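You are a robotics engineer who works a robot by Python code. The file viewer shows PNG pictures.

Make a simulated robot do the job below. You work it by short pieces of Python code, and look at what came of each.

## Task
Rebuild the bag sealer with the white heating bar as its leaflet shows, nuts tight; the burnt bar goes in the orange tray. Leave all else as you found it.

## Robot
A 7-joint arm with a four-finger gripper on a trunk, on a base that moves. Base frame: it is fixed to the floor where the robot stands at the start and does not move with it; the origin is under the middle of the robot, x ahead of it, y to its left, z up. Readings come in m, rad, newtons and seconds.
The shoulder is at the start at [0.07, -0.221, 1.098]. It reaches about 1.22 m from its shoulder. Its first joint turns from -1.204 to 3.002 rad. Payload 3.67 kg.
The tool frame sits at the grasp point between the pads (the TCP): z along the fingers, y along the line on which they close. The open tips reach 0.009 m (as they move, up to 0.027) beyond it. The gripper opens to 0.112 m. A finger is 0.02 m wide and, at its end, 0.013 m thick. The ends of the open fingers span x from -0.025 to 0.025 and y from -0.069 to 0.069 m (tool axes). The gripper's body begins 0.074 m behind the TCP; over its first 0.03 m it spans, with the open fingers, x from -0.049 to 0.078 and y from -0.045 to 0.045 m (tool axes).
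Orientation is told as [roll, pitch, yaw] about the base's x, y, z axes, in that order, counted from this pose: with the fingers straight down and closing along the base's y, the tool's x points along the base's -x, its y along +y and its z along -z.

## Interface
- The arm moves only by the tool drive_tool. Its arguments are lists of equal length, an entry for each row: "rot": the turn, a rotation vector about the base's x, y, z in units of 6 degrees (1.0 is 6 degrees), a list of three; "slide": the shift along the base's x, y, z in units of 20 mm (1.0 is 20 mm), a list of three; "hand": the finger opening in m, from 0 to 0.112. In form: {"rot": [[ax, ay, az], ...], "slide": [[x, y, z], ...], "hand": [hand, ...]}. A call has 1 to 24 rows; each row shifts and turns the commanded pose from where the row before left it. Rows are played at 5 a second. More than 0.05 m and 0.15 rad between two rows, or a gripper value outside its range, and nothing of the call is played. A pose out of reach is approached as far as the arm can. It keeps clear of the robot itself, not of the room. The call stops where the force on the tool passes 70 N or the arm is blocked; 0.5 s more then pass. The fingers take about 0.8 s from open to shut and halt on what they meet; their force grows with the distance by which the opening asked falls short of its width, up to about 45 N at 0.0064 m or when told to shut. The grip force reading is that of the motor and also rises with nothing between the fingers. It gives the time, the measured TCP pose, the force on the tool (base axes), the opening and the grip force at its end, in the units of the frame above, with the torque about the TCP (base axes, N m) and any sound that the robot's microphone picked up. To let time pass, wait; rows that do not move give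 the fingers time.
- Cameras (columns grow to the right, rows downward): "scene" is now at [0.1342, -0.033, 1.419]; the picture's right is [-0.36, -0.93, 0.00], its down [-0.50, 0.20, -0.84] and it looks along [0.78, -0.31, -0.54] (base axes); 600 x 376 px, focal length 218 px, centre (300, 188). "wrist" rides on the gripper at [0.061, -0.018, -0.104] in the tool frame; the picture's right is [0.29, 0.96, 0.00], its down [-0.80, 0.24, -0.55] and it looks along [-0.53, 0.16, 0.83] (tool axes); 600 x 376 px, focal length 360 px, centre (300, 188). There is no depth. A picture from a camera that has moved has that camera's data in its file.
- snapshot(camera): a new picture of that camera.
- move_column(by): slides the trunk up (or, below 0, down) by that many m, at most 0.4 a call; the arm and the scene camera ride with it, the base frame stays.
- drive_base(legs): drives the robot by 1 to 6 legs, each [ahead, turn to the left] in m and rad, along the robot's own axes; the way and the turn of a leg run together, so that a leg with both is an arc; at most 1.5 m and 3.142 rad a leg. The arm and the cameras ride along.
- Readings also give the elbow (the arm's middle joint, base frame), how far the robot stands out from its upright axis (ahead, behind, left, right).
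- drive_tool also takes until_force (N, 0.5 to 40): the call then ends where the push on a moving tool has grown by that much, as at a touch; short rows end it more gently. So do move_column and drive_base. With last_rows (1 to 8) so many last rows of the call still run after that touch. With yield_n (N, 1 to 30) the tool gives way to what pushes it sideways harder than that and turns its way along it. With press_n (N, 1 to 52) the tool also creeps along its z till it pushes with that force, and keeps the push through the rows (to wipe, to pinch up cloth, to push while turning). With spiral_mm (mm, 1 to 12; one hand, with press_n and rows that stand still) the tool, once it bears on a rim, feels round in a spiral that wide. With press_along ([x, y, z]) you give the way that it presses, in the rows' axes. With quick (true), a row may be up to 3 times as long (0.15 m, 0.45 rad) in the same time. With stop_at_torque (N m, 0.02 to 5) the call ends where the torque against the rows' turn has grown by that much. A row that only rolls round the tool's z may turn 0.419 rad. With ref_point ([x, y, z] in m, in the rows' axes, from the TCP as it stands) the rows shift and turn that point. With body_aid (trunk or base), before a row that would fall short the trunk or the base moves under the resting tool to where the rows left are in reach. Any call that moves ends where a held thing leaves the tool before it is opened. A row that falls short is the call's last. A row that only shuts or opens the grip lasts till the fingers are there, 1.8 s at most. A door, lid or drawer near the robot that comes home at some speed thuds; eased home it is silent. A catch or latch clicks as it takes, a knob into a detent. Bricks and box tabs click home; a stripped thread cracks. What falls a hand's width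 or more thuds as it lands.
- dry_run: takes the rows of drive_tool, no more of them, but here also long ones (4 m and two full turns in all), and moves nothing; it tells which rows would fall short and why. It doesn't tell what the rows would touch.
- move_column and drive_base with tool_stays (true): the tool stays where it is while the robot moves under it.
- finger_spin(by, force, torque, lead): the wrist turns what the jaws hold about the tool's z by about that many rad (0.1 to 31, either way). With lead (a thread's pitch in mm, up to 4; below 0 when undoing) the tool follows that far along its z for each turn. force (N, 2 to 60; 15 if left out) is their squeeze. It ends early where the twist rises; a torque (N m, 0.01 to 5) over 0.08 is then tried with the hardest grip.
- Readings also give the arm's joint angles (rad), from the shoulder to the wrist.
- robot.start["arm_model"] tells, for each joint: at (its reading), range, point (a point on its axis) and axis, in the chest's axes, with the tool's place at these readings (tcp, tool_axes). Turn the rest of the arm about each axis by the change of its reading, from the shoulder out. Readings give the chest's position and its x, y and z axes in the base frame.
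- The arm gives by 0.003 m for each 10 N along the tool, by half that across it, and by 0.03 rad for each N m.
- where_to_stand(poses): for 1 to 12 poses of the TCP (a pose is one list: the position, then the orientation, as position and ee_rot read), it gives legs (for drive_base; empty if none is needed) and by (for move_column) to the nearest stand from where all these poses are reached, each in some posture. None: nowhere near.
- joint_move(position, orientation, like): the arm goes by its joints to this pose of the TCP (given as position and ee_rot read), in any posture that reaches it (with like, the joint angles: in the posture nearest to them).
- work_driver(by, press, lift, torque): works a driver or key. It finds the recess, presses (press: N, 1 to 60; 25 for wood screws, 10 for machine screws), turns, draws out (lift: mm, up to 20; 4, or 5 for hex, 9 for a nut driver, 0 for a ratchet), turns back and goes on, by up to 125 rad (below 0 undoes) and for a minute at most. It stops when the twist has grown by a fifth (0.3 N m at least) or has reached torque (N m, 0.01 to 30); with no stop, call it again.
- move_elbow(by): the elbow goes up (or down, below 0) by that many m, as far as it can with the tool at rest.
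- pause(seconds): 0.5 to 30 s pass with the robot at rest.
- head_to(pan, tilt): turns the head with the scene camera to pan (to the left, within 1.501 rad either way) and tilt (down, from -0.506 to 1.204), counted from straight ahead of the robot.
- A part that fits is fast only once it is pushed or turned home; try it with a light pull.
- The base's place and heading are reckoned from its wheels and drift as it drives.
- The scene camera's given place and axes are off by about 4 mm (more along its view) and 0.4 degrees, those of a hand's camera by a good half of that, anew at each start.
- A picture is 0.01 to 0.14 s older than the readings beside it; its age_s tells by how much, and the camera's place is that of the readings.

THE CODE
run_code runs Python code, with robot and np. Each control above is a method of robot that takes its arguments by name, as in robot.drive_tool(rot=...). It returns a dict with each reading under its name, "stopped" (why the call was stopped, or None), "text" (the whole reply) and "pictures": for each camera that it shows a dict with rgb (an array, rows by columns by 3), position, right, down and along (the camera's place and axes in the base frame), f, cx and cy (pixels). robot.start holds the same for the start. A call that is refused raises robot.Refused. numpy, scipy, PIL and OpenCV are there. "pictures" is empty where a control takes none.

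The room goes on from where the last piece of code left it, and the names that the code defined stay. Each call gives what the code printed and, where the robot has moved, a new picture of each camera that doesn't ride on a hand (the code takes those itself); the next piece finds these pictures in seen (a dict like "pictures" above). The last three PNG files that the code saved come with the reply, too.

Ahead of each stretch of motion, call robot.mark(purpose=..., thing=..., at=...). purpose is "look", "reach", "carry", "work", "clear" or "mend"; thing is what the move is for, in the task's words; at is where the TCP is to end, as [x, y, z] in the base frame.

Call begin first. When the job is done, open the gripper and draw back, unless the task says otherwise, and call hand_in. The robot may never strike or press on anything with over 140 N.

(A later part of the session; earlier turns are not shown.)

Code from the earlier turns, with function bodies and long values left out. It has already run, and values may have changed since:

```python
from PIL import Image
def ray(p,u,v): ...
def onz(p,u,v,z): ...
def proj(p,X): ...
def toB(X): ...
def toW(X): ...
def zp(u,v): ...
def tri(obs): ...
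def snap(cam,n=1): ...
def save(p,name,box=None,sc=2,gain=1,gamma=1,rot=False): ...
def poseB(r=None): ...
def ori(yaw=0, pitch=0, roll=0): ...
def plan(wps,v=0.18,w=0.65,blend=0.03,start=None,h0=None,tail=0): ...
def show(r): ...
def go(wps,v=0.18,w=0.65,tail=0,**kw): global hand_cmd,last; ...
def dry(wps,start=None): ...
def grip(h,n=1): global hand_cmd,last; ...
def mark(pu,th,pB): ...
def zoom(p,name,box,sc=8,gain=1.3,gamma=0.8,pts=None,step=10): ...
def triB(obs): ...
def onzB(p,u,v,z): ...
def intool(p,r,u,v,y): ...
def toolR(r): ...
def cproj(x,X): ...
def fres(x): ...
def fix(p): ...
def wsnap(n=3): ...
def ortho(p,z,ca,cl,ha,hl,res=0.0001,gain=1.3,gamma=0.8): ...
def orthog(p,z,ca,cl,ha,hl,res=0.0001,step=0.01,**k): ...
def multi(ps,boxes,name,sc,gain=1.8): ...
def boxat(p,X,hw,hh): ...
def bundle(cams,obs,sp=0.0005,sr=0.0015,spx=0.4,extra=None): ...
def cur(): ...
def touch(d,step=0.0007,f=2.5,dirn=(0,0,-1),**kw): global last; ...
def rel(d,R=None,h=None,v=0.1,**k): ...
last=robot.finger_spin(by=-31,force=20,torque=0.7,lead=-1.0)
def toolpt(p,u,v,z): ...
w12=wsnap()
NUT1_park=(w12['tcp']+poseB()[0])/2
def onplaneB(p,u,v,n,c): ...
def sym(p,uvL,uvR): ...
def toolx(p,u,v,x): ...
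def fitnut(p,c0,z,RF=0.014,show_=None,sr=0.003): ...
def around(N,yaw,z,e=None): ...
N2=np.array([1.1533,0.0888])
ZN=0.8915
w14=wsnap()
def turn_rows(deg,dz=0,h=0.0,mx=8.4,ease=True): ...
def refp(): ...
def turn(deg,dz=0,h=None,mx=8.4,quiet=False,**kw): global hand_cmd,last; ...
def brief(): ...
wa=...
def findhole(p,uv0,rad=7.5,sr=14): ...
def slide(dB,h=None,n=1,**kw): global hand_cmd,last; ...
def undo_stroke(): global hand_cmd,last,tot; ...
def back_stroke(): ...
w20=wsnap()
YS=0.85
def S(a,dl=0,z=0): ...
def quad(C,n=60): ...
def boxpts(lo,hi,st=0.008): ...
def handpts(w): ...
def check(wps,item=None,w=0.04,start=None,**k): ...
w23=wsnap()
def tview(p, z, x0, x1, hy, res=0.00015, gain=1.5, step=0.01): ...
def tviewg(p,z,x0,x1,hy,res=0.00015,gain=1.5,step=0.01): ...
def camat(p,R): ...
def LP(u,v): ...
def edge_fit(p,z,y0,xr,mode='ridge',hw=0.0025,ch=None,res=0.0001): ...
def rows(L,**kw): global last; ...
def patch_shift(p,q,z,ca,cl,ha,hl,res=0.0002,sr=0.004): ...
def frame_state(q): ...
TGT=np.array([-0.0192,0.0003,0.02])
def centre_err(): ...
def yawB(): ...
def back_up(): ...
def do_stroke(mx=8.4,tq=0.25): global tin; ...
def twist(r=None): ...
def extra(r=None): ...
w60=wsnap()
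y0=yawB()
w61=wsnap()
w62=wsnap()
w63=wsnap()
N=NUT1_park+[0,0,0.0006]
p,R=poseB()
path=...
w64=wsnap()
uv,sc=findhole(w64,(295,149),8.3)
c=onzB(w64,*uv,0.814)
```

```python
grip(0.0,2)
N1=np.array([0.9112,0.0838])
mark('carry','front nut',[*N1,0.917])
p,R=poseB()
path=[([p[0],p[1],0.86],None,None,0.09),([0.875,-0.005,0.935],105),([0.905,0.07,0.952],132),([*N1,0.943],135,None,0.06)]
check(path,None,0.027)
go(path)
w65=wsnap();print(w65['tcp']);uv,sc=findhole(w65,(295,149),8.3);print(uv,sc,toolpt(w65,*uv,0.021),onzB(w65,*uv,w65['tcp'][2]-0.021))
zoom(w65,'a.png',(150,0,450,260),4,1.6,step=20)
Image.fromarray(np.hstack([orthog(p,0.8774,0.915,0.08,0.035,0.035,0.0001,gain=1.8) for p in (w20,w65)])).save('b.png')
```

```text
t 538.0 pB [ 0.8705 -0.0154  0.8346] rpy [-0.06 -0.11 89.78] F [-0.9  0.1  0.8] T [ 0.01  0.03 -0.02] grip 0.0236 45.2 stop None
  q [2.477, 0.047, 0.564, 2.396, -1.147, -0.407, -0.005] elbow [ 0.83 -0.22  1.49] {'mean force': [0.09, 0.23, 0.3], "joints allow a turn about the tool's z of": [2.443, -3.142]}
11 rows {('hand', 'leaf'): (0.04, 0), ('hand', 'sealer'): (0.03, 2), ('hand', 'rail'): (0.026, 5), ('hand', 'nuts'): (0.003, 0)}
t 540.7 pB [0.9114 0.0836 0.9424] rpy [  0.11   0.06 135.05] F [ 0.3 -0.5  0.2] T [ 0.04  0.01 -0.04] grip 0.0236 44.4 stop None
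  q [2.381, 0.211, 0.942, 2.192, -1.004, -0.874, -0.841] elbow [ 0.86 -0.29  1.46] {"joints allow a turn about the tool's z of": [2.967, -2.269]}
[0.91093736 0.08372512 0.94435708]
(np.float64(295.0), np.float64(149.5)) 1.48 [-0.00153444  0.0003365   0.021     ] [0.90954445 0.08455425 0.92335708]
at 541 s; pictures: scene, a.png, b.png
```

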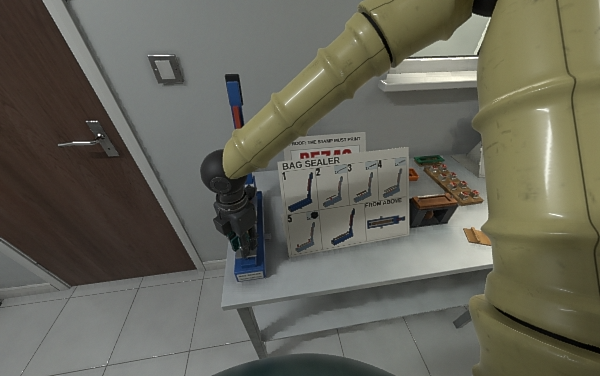

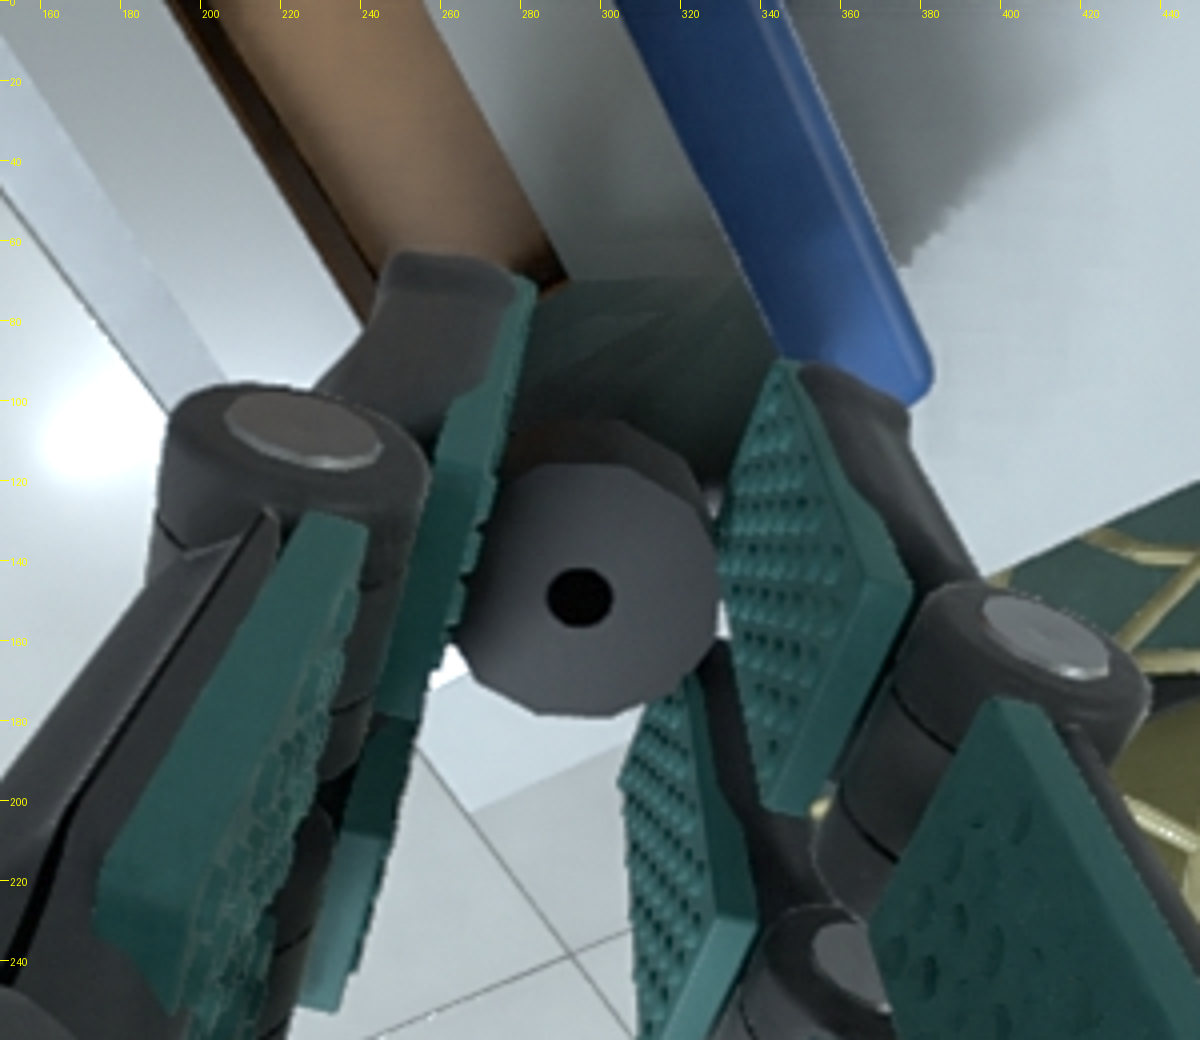

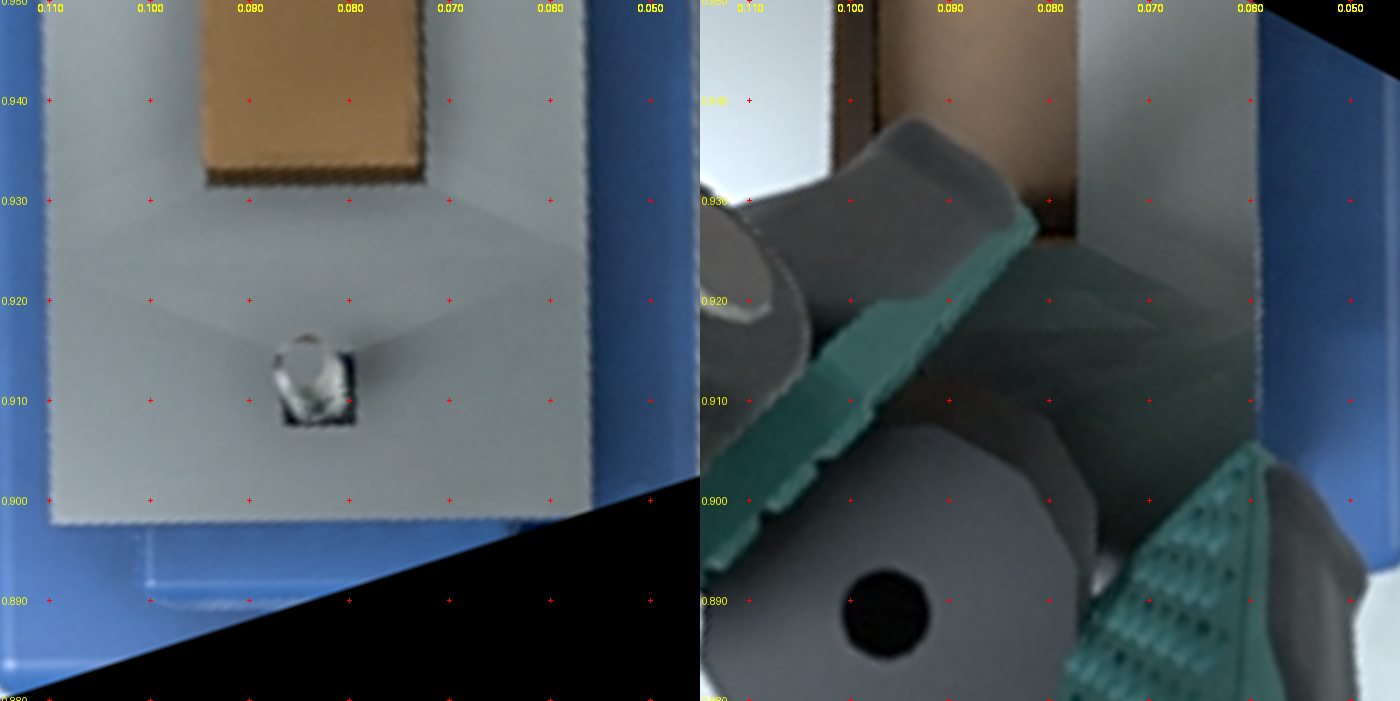

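```python
N=NUT1_park
mark('mend','front nut',N)
path=[([0.905,0.07,0.952],130),([0.875,-0.005,0.935],105),([N[0],N[1],0.87],90),([N[0],N[1],0.838],90,None,0.08)]
go(path)
touch(0.008,step=0.001)
NUT1_park=cur()
grip(0.04)
P66=snap('scene',3)
mark('mend','rear nut',around(N2,-44,0.9135))
go([([N[0],N[1],0.86],90,None,0.1),([0.872,-0.005,0.94],65),([0.93,0.083,0.965],10)])
w66=wsnap()
zoom(w66,'a.png',(150,0,450,320),3.5,1.5,step=20)
save(P66,'b.png',(215,170,300,290),9,1.5)
Image.fromarray(np.hstack([orthog(w20,0.8774,0.97,0.085,0.09,0.04,0.00015,gain=1.6),orthog(w66,0.895,0.97,0.085,0.09,0.04,0.00015,gain=1.6)])).save('c.png')
```

```text
t 543.1 pB [ 0.87   -0.0151  0.8378] rpy [ 0.17 -0.11 89.95] F [0.5 0.  0.1] T [-0.   -0.01  0.02] grip 0.0236 44.8 stop None
  q [2.478, 0.058, 0.572, 2.396, -1.138, -0.422, -0.016] elbow [ 0.83 -0.22  1.49] {"joints allow a turn about the tool's z of": [2.443, -3.142]}
t 544.9 pB [ 0.8702 -0.0146  0.8355] rpy [ 0.17 -0.11 89.95] F [ 0.4 -0.1  0.4] T [0.06 0.01 0.01] grip 0.0236 44.7 stop stopped in row 7: the force on the tool changed by as much as was asked; the commanded pose now lies on the row's line, as far along as the tool got
  q [2.475, 0.047, 0.567, 2.396, -1.145, -0.41, -0.009] elbow [ 0.83 -0.22  1.49] {"joints allow a turn about the tool's z of": [2.443, -3.142], 'stopped in row 7': "the force on the tool changed by as much as was asked; the commanded pose now lies on the row's line, as far along as the tool got"}
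t 545.4 pB [ 0.8689 -0.0148  0.8345] rpy [ 0.17 -0.11 89.95] F [ 0.4 -0.   0.7] T [-0.02 -0.01  0.  ] grip 0.0396 0.0 stop None
  q [2.475, 0.045, 0.565, 2.398, -1.147, -0.407, -0.007] elbow [ 0.83 -0.22  1.49] {'mean force': [0.08, -0.05, 0.4], "joints allow a turn about the tool's z of": [2.443, -3.142]}
t 548.7 pB [0.9316 0.0838 0.9643] rpy [-0.06  0.46  9.8 ] F [ 0.4  0.1 -0.3] T [0.01 0.02 0.03] grip 0.0396 0.0 stop None
  q [2.693, -0.07, 0.653, 2.143, -0.367, -0.635, 0.763] elbow [ 0.74 -0.16  1.56] {"joints allow a turn about the tool's z of": [1.047, -4.538]}
at 549 s; pictures: scene, a.png, b.png, c.png
```

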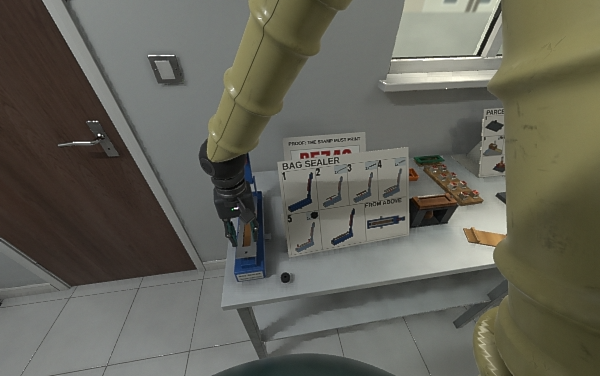

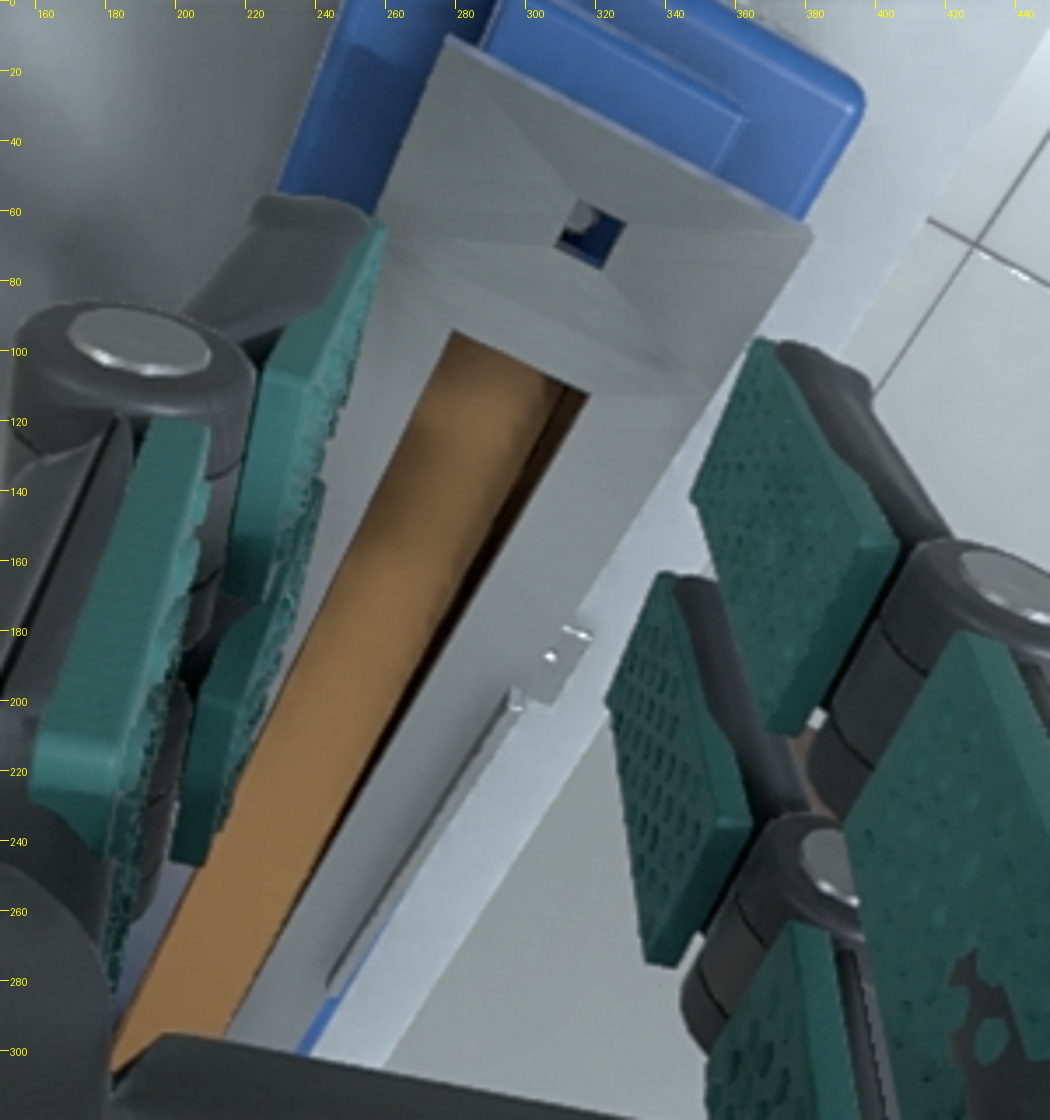

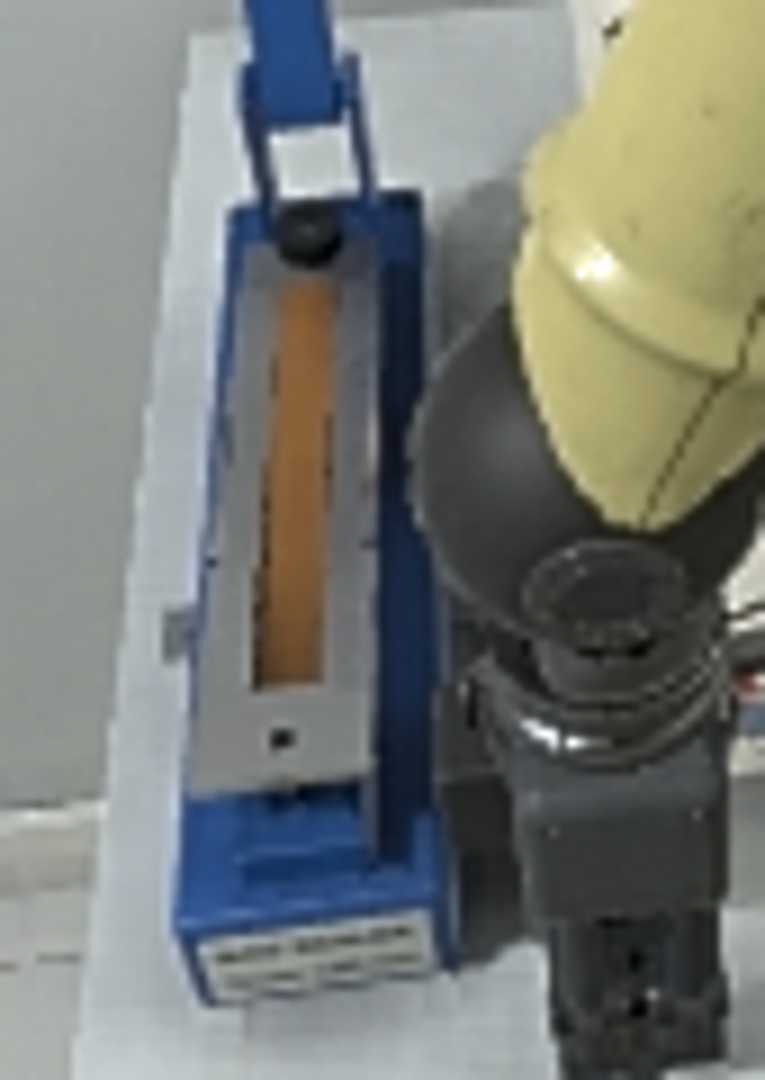

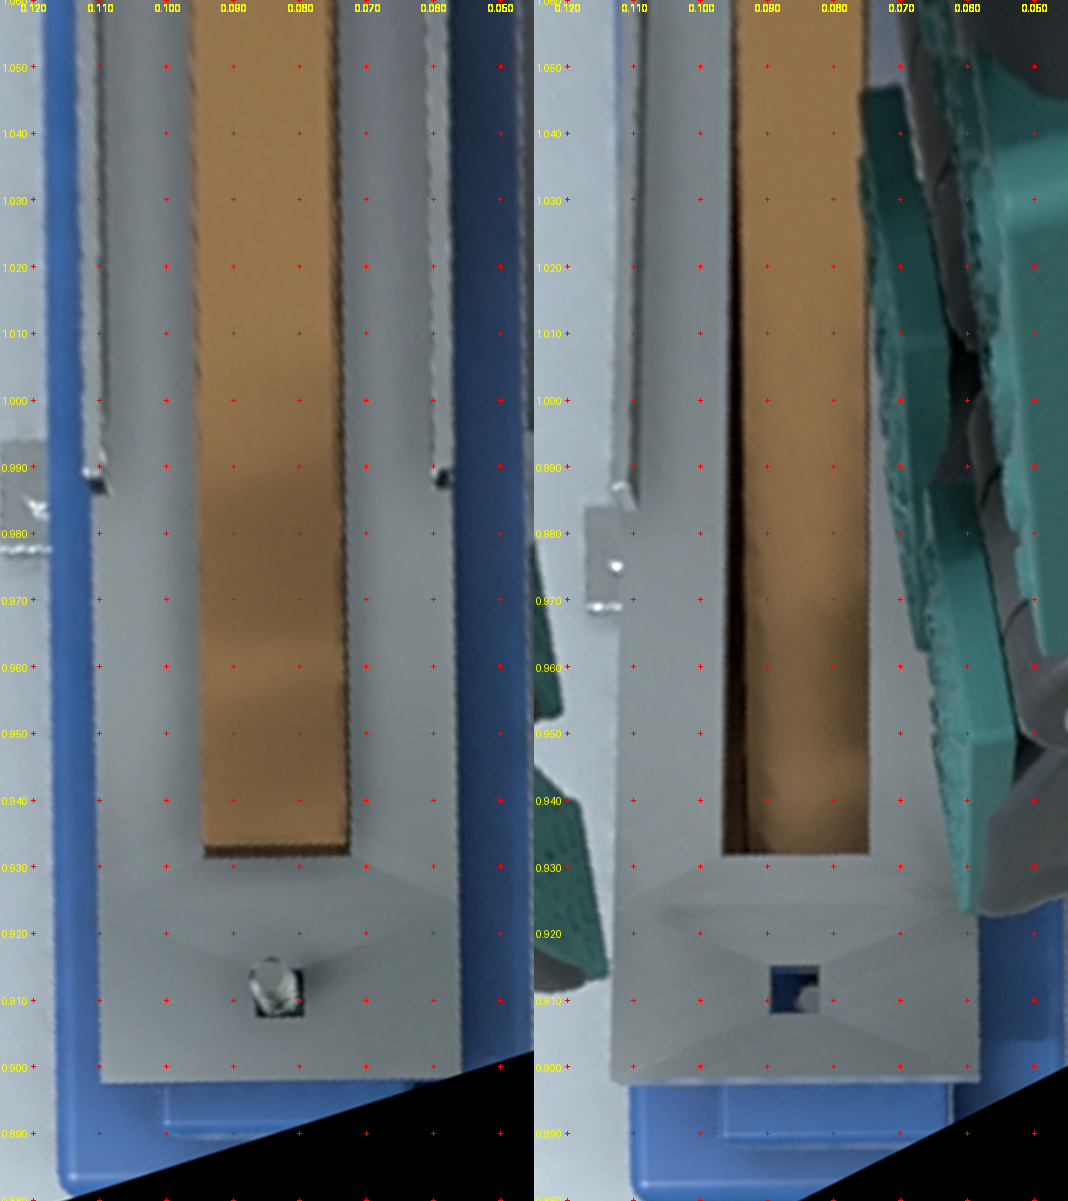

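```python
N2=np.array([1.1518,0.087]);E=0.019;tin=1823
go([(around(N2,-30,0.95,0.03),-30,0.037),(around(N2,-44,0.93),-44,None,0.08)])
go([(around(N2,-48,0.9127),-48)],v=0.03,w=0.3,until_force=4)
def centre_err():
    p=wsnap(1);uv,sc=findhole(p,(282,186),7.7);z=(p['tcp'][2]+poseB()[0][2])/2
    zt=0.9124-(0.8955-0.001*tin/360);e=toolpt(p,*uv,zt)-TGT;e[2]=0;print('   hole',np.round(uv,1),sc,'err',(e*1000).round(1),'z',round(z,4));return p['R']@e*[1,1,0]
shots=[]
if not last['stopped']:
  for i in range(4):
    if i: 
        slide([0,0,0],0.0345);turn(-48-yawB())
    e=centre_err()
    if np.linalg.norm(e)>0.004: raise Exception('off')
    if np.linalg.norm(e)>0.0013: slide(e*0.7)
    slide([0,0,0],0.0);y0=yawB()
    turn(90,0.00025,mx=7,stop_at_torque=0.8);tin+=y0-yawB();print(round(tin),twist(),extra())
    shots.append(snap('scene',3))
    if last['stopped']: break
  multi(shots,[(230,215,275,285)]*len(shots),'a.png',8.5,1.5)
  w67=wsnap();multi([w14,w67],[(230,125,340,230)]*2,'b.png',7,2)
  Image.fromarray(np.hstack([orthog(p,0.8774,1.08,0.085,0.07,0.04,0.00013,gain=1.3) for p in (wa,w67)])).save('c.png')
```

```text
t 550.9 pB [1.1379 0.1002 0.9301] rpy [ -0.17  -0.29 -43.54] F [-0.2  0.1  0.7] T [-0.07 -0.03 -0.02] grip 0.0363 0.2 stop None
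  q [2.47, -0.239, 0.394, 1.677, -0.106, -0.764, 1.299] elbow [ 0.83 -0.08  1.47] {"joints allow a turn about the tool's z of": [0.0, -5.061]}
t 552.4 pB [1.1387 0.1012 0.9127] rpy [  0.06   0.   -48.01] F [-0.2  0.5  0.1] T [ 0.01 -0.02 -0.01] grip 0.0363 0.1 stop None
  q [2.445, -0.241, 0.391, 1.677, -0.108, -0.737, 1.377] elbow [ 0.84 -0.07  1.47] {"joints allow a turn about the tool's z of": [0.0, -5.061]}
   hole [279.8 185. ] 0.43 err [-0.7 -1.2  0. ] z 0.913
t 556.7 axis [1.1508 0.0875 0.8932] rpy [ 0.3 -0.3 41.9] F [-1.2  4.8  0.2] T [0.06 0.03 0.06] g 0.0274 None 
1733 -0.018 {}
t 560.9 axis [1.1488 0.0868 0.8933] rpy [ -0.    0.3 -48.3] F [ 0.3  0.5 -0.3] T [-0.03 -0.03 -0.03] g 0.0344 None 
   hole [283. 184.] 0.4 err [ 0.3 -0.1  0. ] z 0.9133
t 564.5 axis [1.1497 0.0875 0.893 ] rpy [ 0.1  0.1 41.8] F [-4.1  0.4 -1.2] T [ 0.   -0.01  0.  ] g 0.0276 None 
1643 -0.054 {}
t 568.0 axis [1.1505 0.0889 0.8931] rpy [ -0.1   0.2 -48.1] F [-0.3 -0.5  0.4] T [-0.02  0.01 -0.01] g 0.0344 None 
   hole [281.  183.5] 0.4 err [ 0.5 -1.   0. ] z 0.9133
t 571.6 axis [1.1504 0.0873 0.8943] rpy [-0.1 -0.1 41.8] F [-1.5 -0.1  6.3] T [ 0.03  0.   -0.03] g 0.0273 None 
1553 -0.046 {}
t 575.4 axis [1.1499 0.0847 0.8933] rpy [  0.1   0.1 -48.1] F [0.4 0.4 0.3] T [-0.01 -0.02  0.01] g 0.034 None 
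   hole [284.5 183.8] 0.41 err [1.  0.4 0. ] z 0.9133
t 579.0 axis [1.1503 0.0872 0.8931] rpy [ 0.3 -0.2 42. ] F [-0.1  1.6  1. ] T [0.01 0.03 0.03] g 0.0274 None 
1464 0.008 {}
at 579 s; pictures: scene, a.png, b.png, c.png
```

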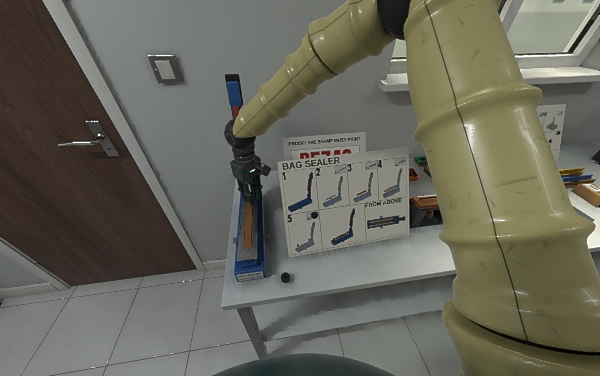

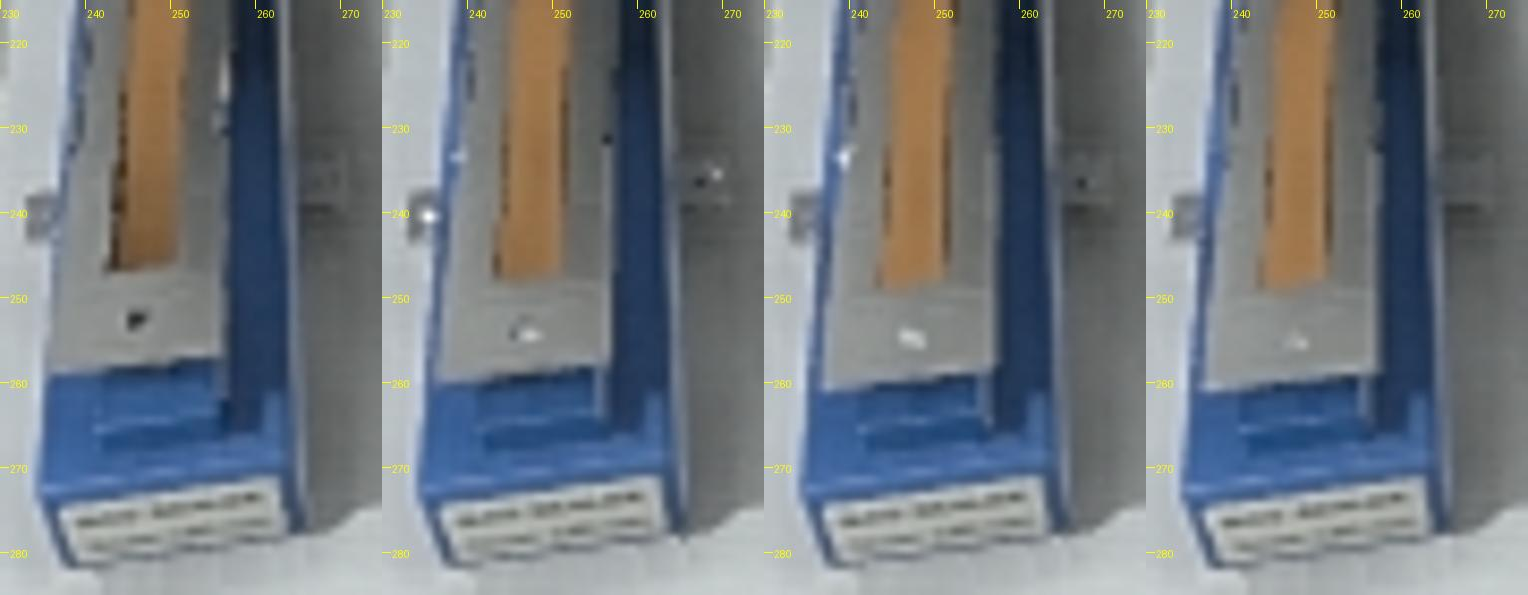

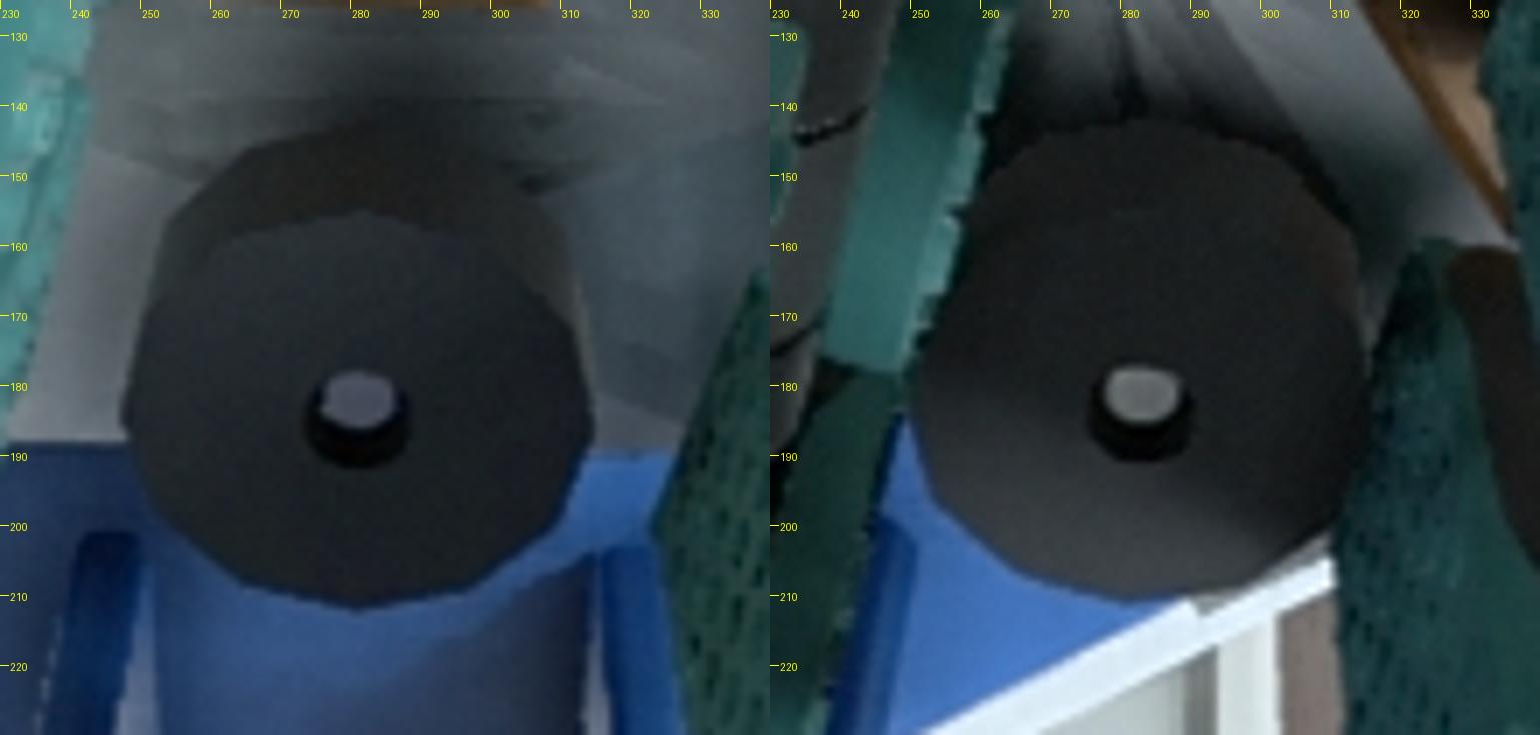

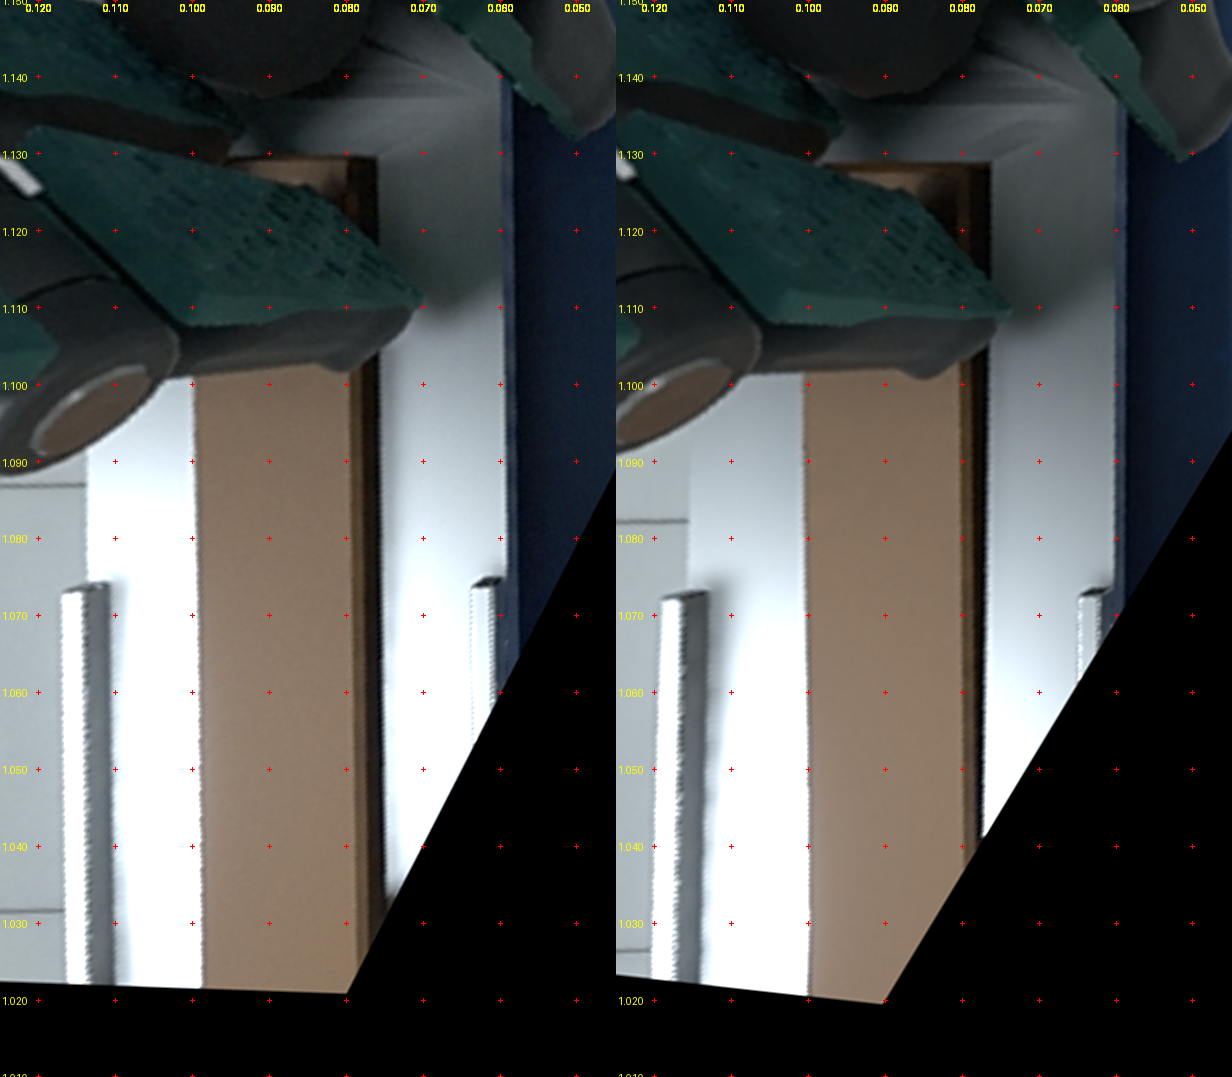

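```python
grip(0.037)
p,R=poseB()
mark('mend','clamp frame',S(0.955,0,0.93))
go([([p[0]-0.002,p[1],0.93],None,None,0.08),([1.10,0.08,0.945],30),(S(0.955,0,0.94),YS,0.066)])
w68=wsnap()
zoom(w68,'a.png',(180,0,440,200),5.5,1.5,step=20)
Image.fromarray(np.hstack([orthog(w20,0.8774,0.99,0.085,0.10,0.035,0.00015,gain=1.6),orthog(w68,0.8825,0.99,0.085,0.10,0.035,0.00015,gain=1.6),orthog(w23,0.8825,0.99,0.085,0.10,0.035,0.00015,gain=1.6)])).save('c.png')
```

```text
t 579.5 pB [1.1373 0.075  0.9127] rpy [ 0.29 -0.17 42.  ] F [-0.8 -0.2  0.4] T [0.02 0.01 0.  ] grip 0.0372 0.0 stop None
  q [2.311, 0.047, 0.641, 1.71, -0.665, -0.846, 0.194] elbow [ 0.9  -0.22  1.43] {'mean force': [0.12, 0.24, 0.48], "joints allow a turn about the tool's z of": [1.745, -3.491]}
t 582.0 pB [0.9547 0.0832 0.9402] rpy [-0.17  0.06  0.57] F [0.4 0.1 0.3] T [-0.04  0.    0.  ] grip 0.0673 0.0 stop None
  q [2.641, -0.096, 0.614, 2.108, -0.382, -0.602, 0.904] elbow [ 0.76 -0.14  1.54] {"joints allow a turn about the tool's z of": [0.873, -4.538]}
at 582 s; pictures: scene, a.png, c.png
```

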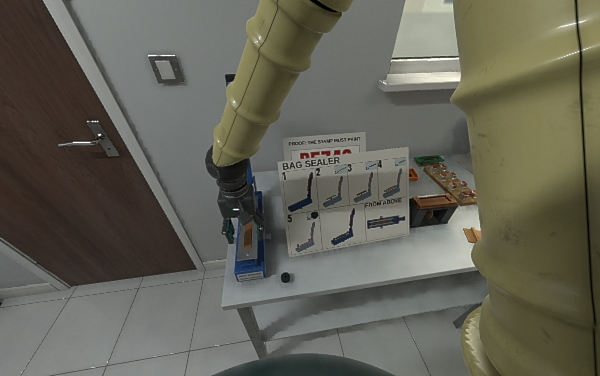

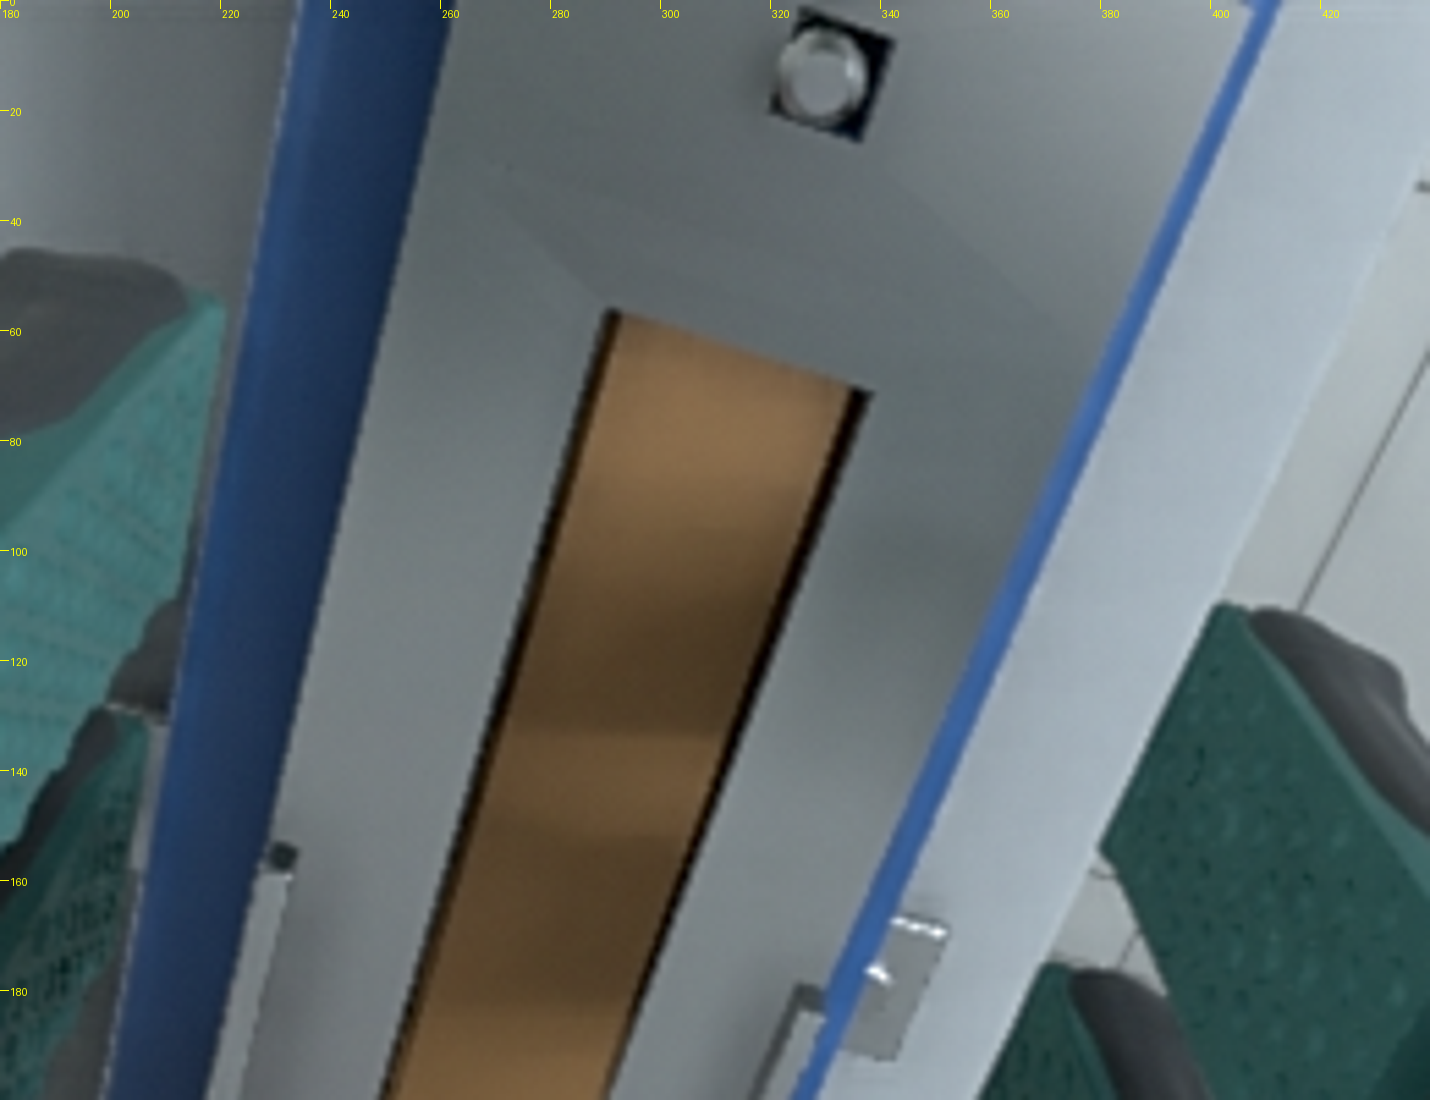

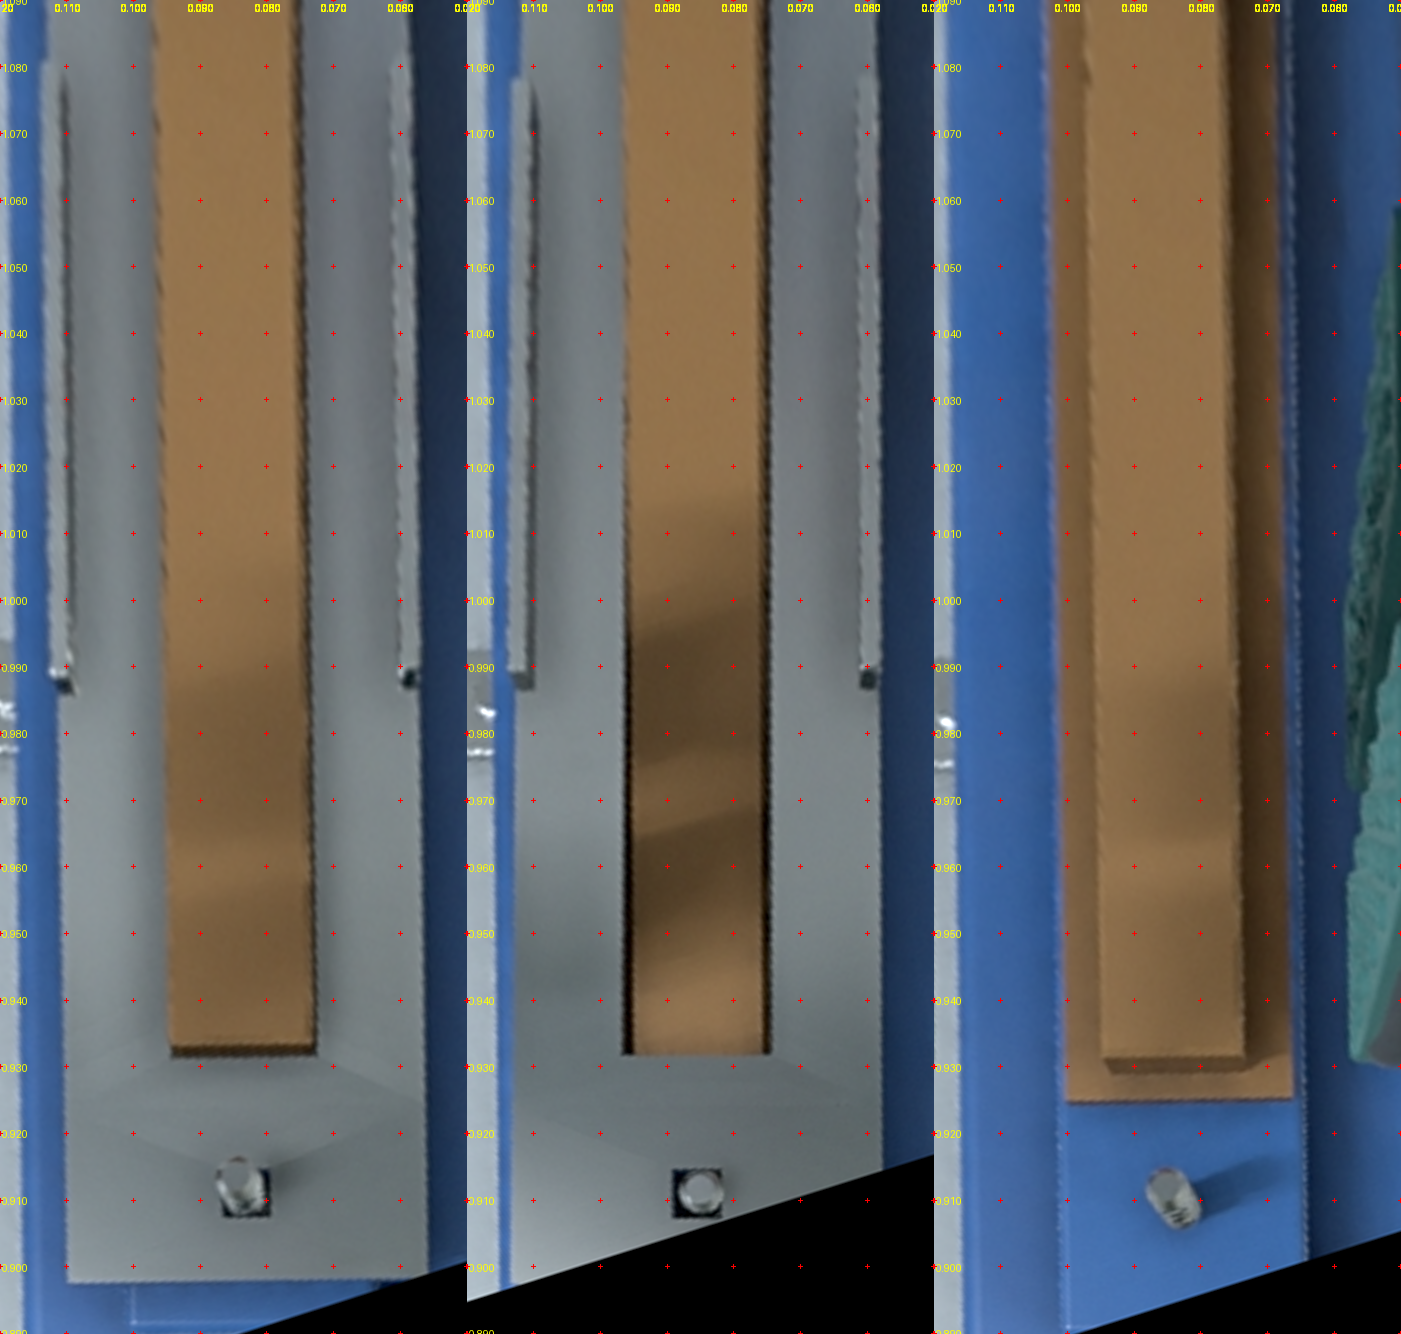

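```python
T=S(1.09,0.0008,0.9105)
mark('mend','brown cover',T)
go([(T+[-0.01,0,0.022],YS,0.0),(T+[0,0,0.004],YS,0.0,0.05)],v=0.15)
touch(0.008,step=0.001,f=2.5)
w69=wsnap()
rows([([0,0,0],)]*2+[([0.0005,0,0],)]*5,press_n=5)
print(last['text'])
w70=wsnap();P70=snap('scene',3)
multi([shots[-1],P70],[(230,215,275,285)]*2,'a.png',10,1.5)
multi([w69,w70],[(170,0,450,310)]*2,'b.png',2.7,1.6)
```

```text
t 583.9 pB [1.0893 0.0869 0.9151] rpy [-0.34 -0.06  1.2 ] F [0.2 0.8 0.1] T [-0.02  0.02  0.  ] grip 0.0002 33.3 stop None
  q [2.443, -0.091, 0.538, 1.817, -0.429, -0.717, 0.798] elbow [ 0.84 -0.15  1.48] {"joints allow a turn about the tool's z of": [0.873, -4.363]}
t 585.9 pB [1.0899 0.0863 0.9086] rpy [-0.34 -0.06  1.2 ] F [0.2 0.4 0.6] T [0.   0.01 0.01] grip 0.0002 37.1 stop stopped in row 7: the force on the tool changed by as much as was asked; the commanded pose now lies on the row's line, as far along as the tool got
  q [2.436, -0.096, 0.532, 1.815, -0.431, -0.71, 0.798] elbow [ 0.85 -0.15  1.47] {"joints allow a turn about the tool's z of": [0.873, -4.363], 'stopped in row 7': "the force on the tool changed by as much as was asked; the commanded pose now lies on the row's line, as far along as the tool got"}
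t 587.6 pB [1.0921 0.0882 0.9083] rpy [-0.34 -0.06  1.2 ] F [-2.2  1.   2.8] T [0.02 0.08 0.01] grip 0.0002 37.6 stop None
  q [2.433, -0.096, 0.532, 1.808, -0.429, -0.714, 0.794] elbow [ 0.85 -0.15  1.47] {"joints allow a turn about the tool's z of": [0.873, -4.363]}
time: 587.6
position: [1.0295, -0.3751, 0.9083]
ee_rot: [-0.006, -0.001, -0.409]
force: [-1.6, 1.8, 2.8]
ft_torque: [0.05, 0.07, 0.01]
grip_width: 0.0002
gripper_force: 37.6
joint angles: [2.433, -0.096, 0.532, 1.808, -0.429, -0.714, 0.794]
elbow: [0.7099, -0.4853, 1.4726]
joints allow a turn about the tool's z of: [0.873, -4.363]
trunk travel left (down, up): [-0.549, 0.291]
robot x, y, heading: [0.3772, -0.1711, -0.418]
stands out: [0.746, 0.28, 0.3, 0.3]
chest position: [0.3825, -0.1705, 1.1013]
chest axes: [[0.9128, -0.4084, 0.0], [0.4084, 0.9128, 0.0001], [-0.0001, -0.0001, 1.0]]
head pan, tilt: [-0.15, 0.7]
at 588 s; pictures: scene, a.png, b.png
```

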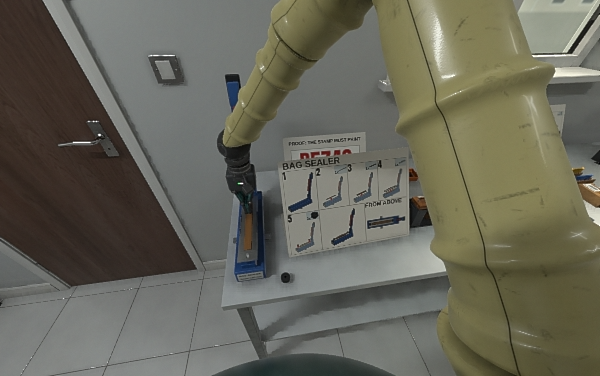

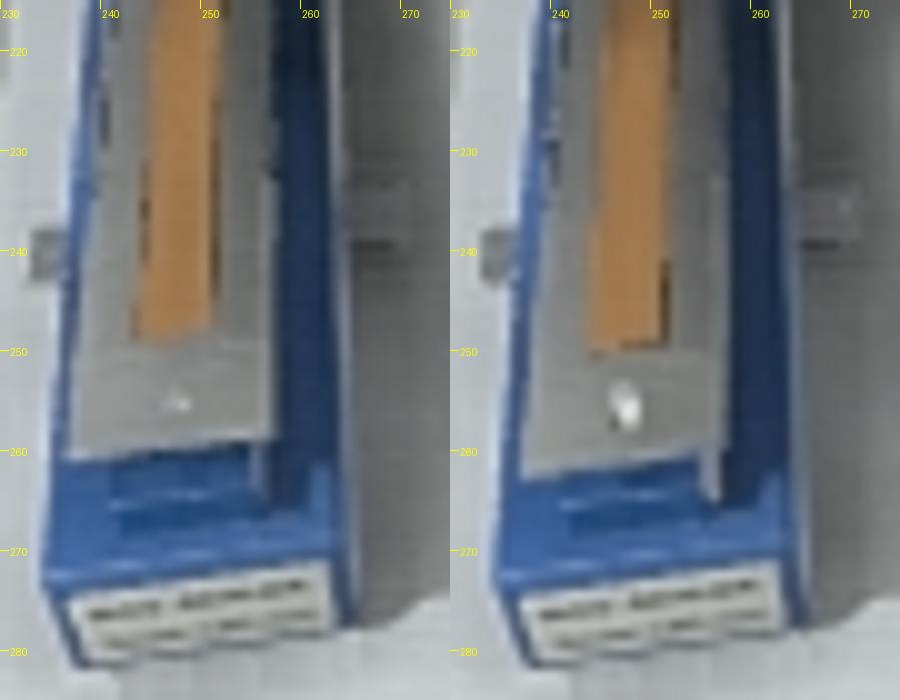

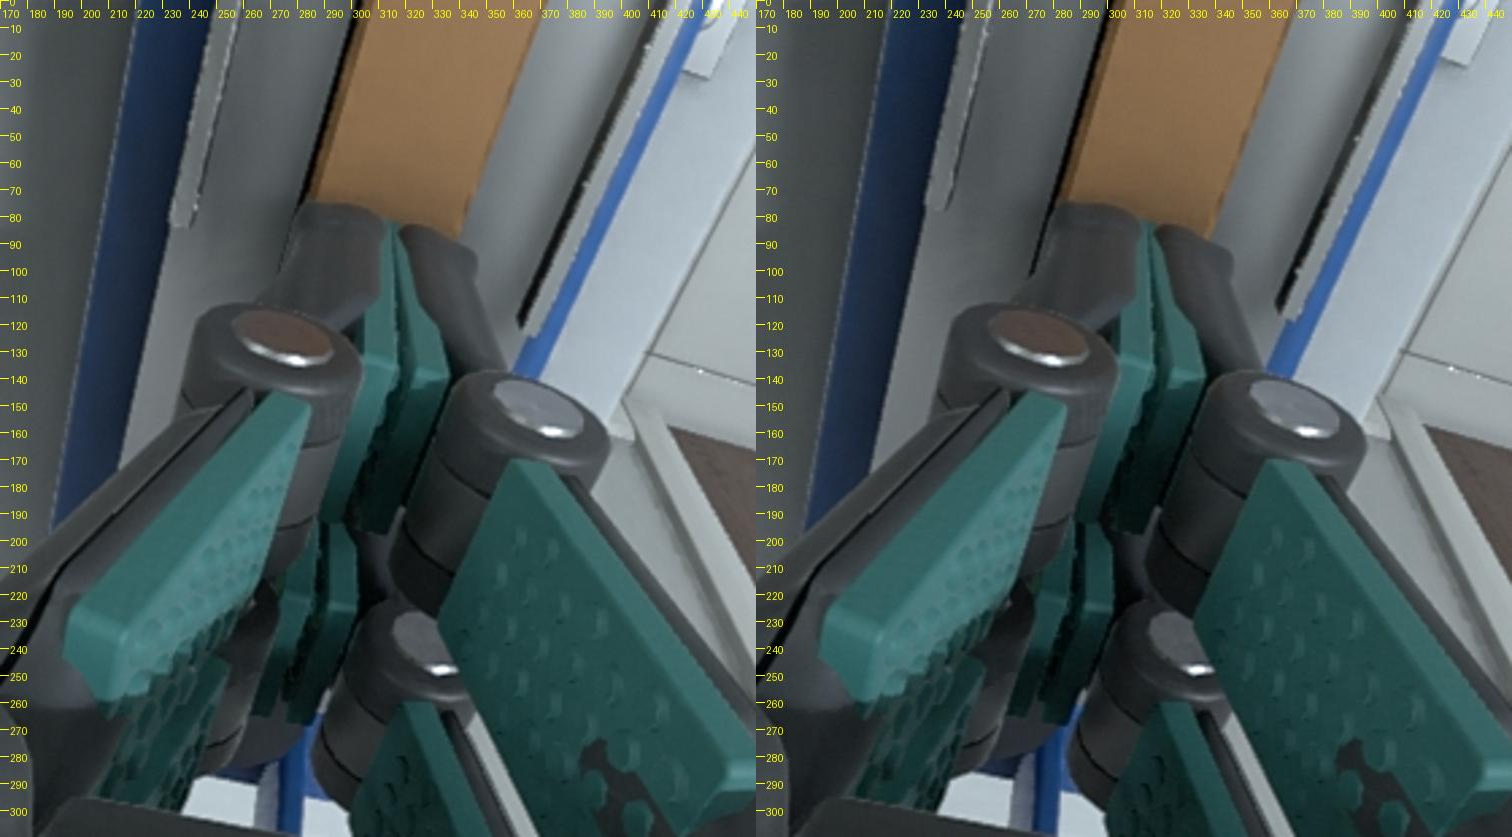

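```python
p,R=poseB()
mark('reach','front nut',NUT1_park)
go([([p[0],p[1],0.925],None,None,0.08),(S(0.9366,0.001,0.955),YS,0.04)])
w71=wsnap()
zoom(w71,'a.png',(180,0,440,200),5.5,1.5,step=20)
Image.fromarray(np.hstack([orthog(p,0.8774,0.99,0.085,0.10,0.04,0.00015,gain=1.6) for p in (w20,w71)])).save('c.png')
```

```text
t 589.6 pB [0.9369 0.0838 0.9535] rpy [0.29 0.06 0.97] F [0.6 0.2 0.1] T [-0.03 -0.    0.01] grip 0.0399 0.2 stop None
  q [2.676, -0.08, 0.639, 2.143, -0.37, -0.604, 0.913] elbow [ 0.75 -0.15  1.55] {"joints allow a turn about the tool's z of": [1.047, -4.712]}
at 590 s; pictures: scene, a.png, c.png
```

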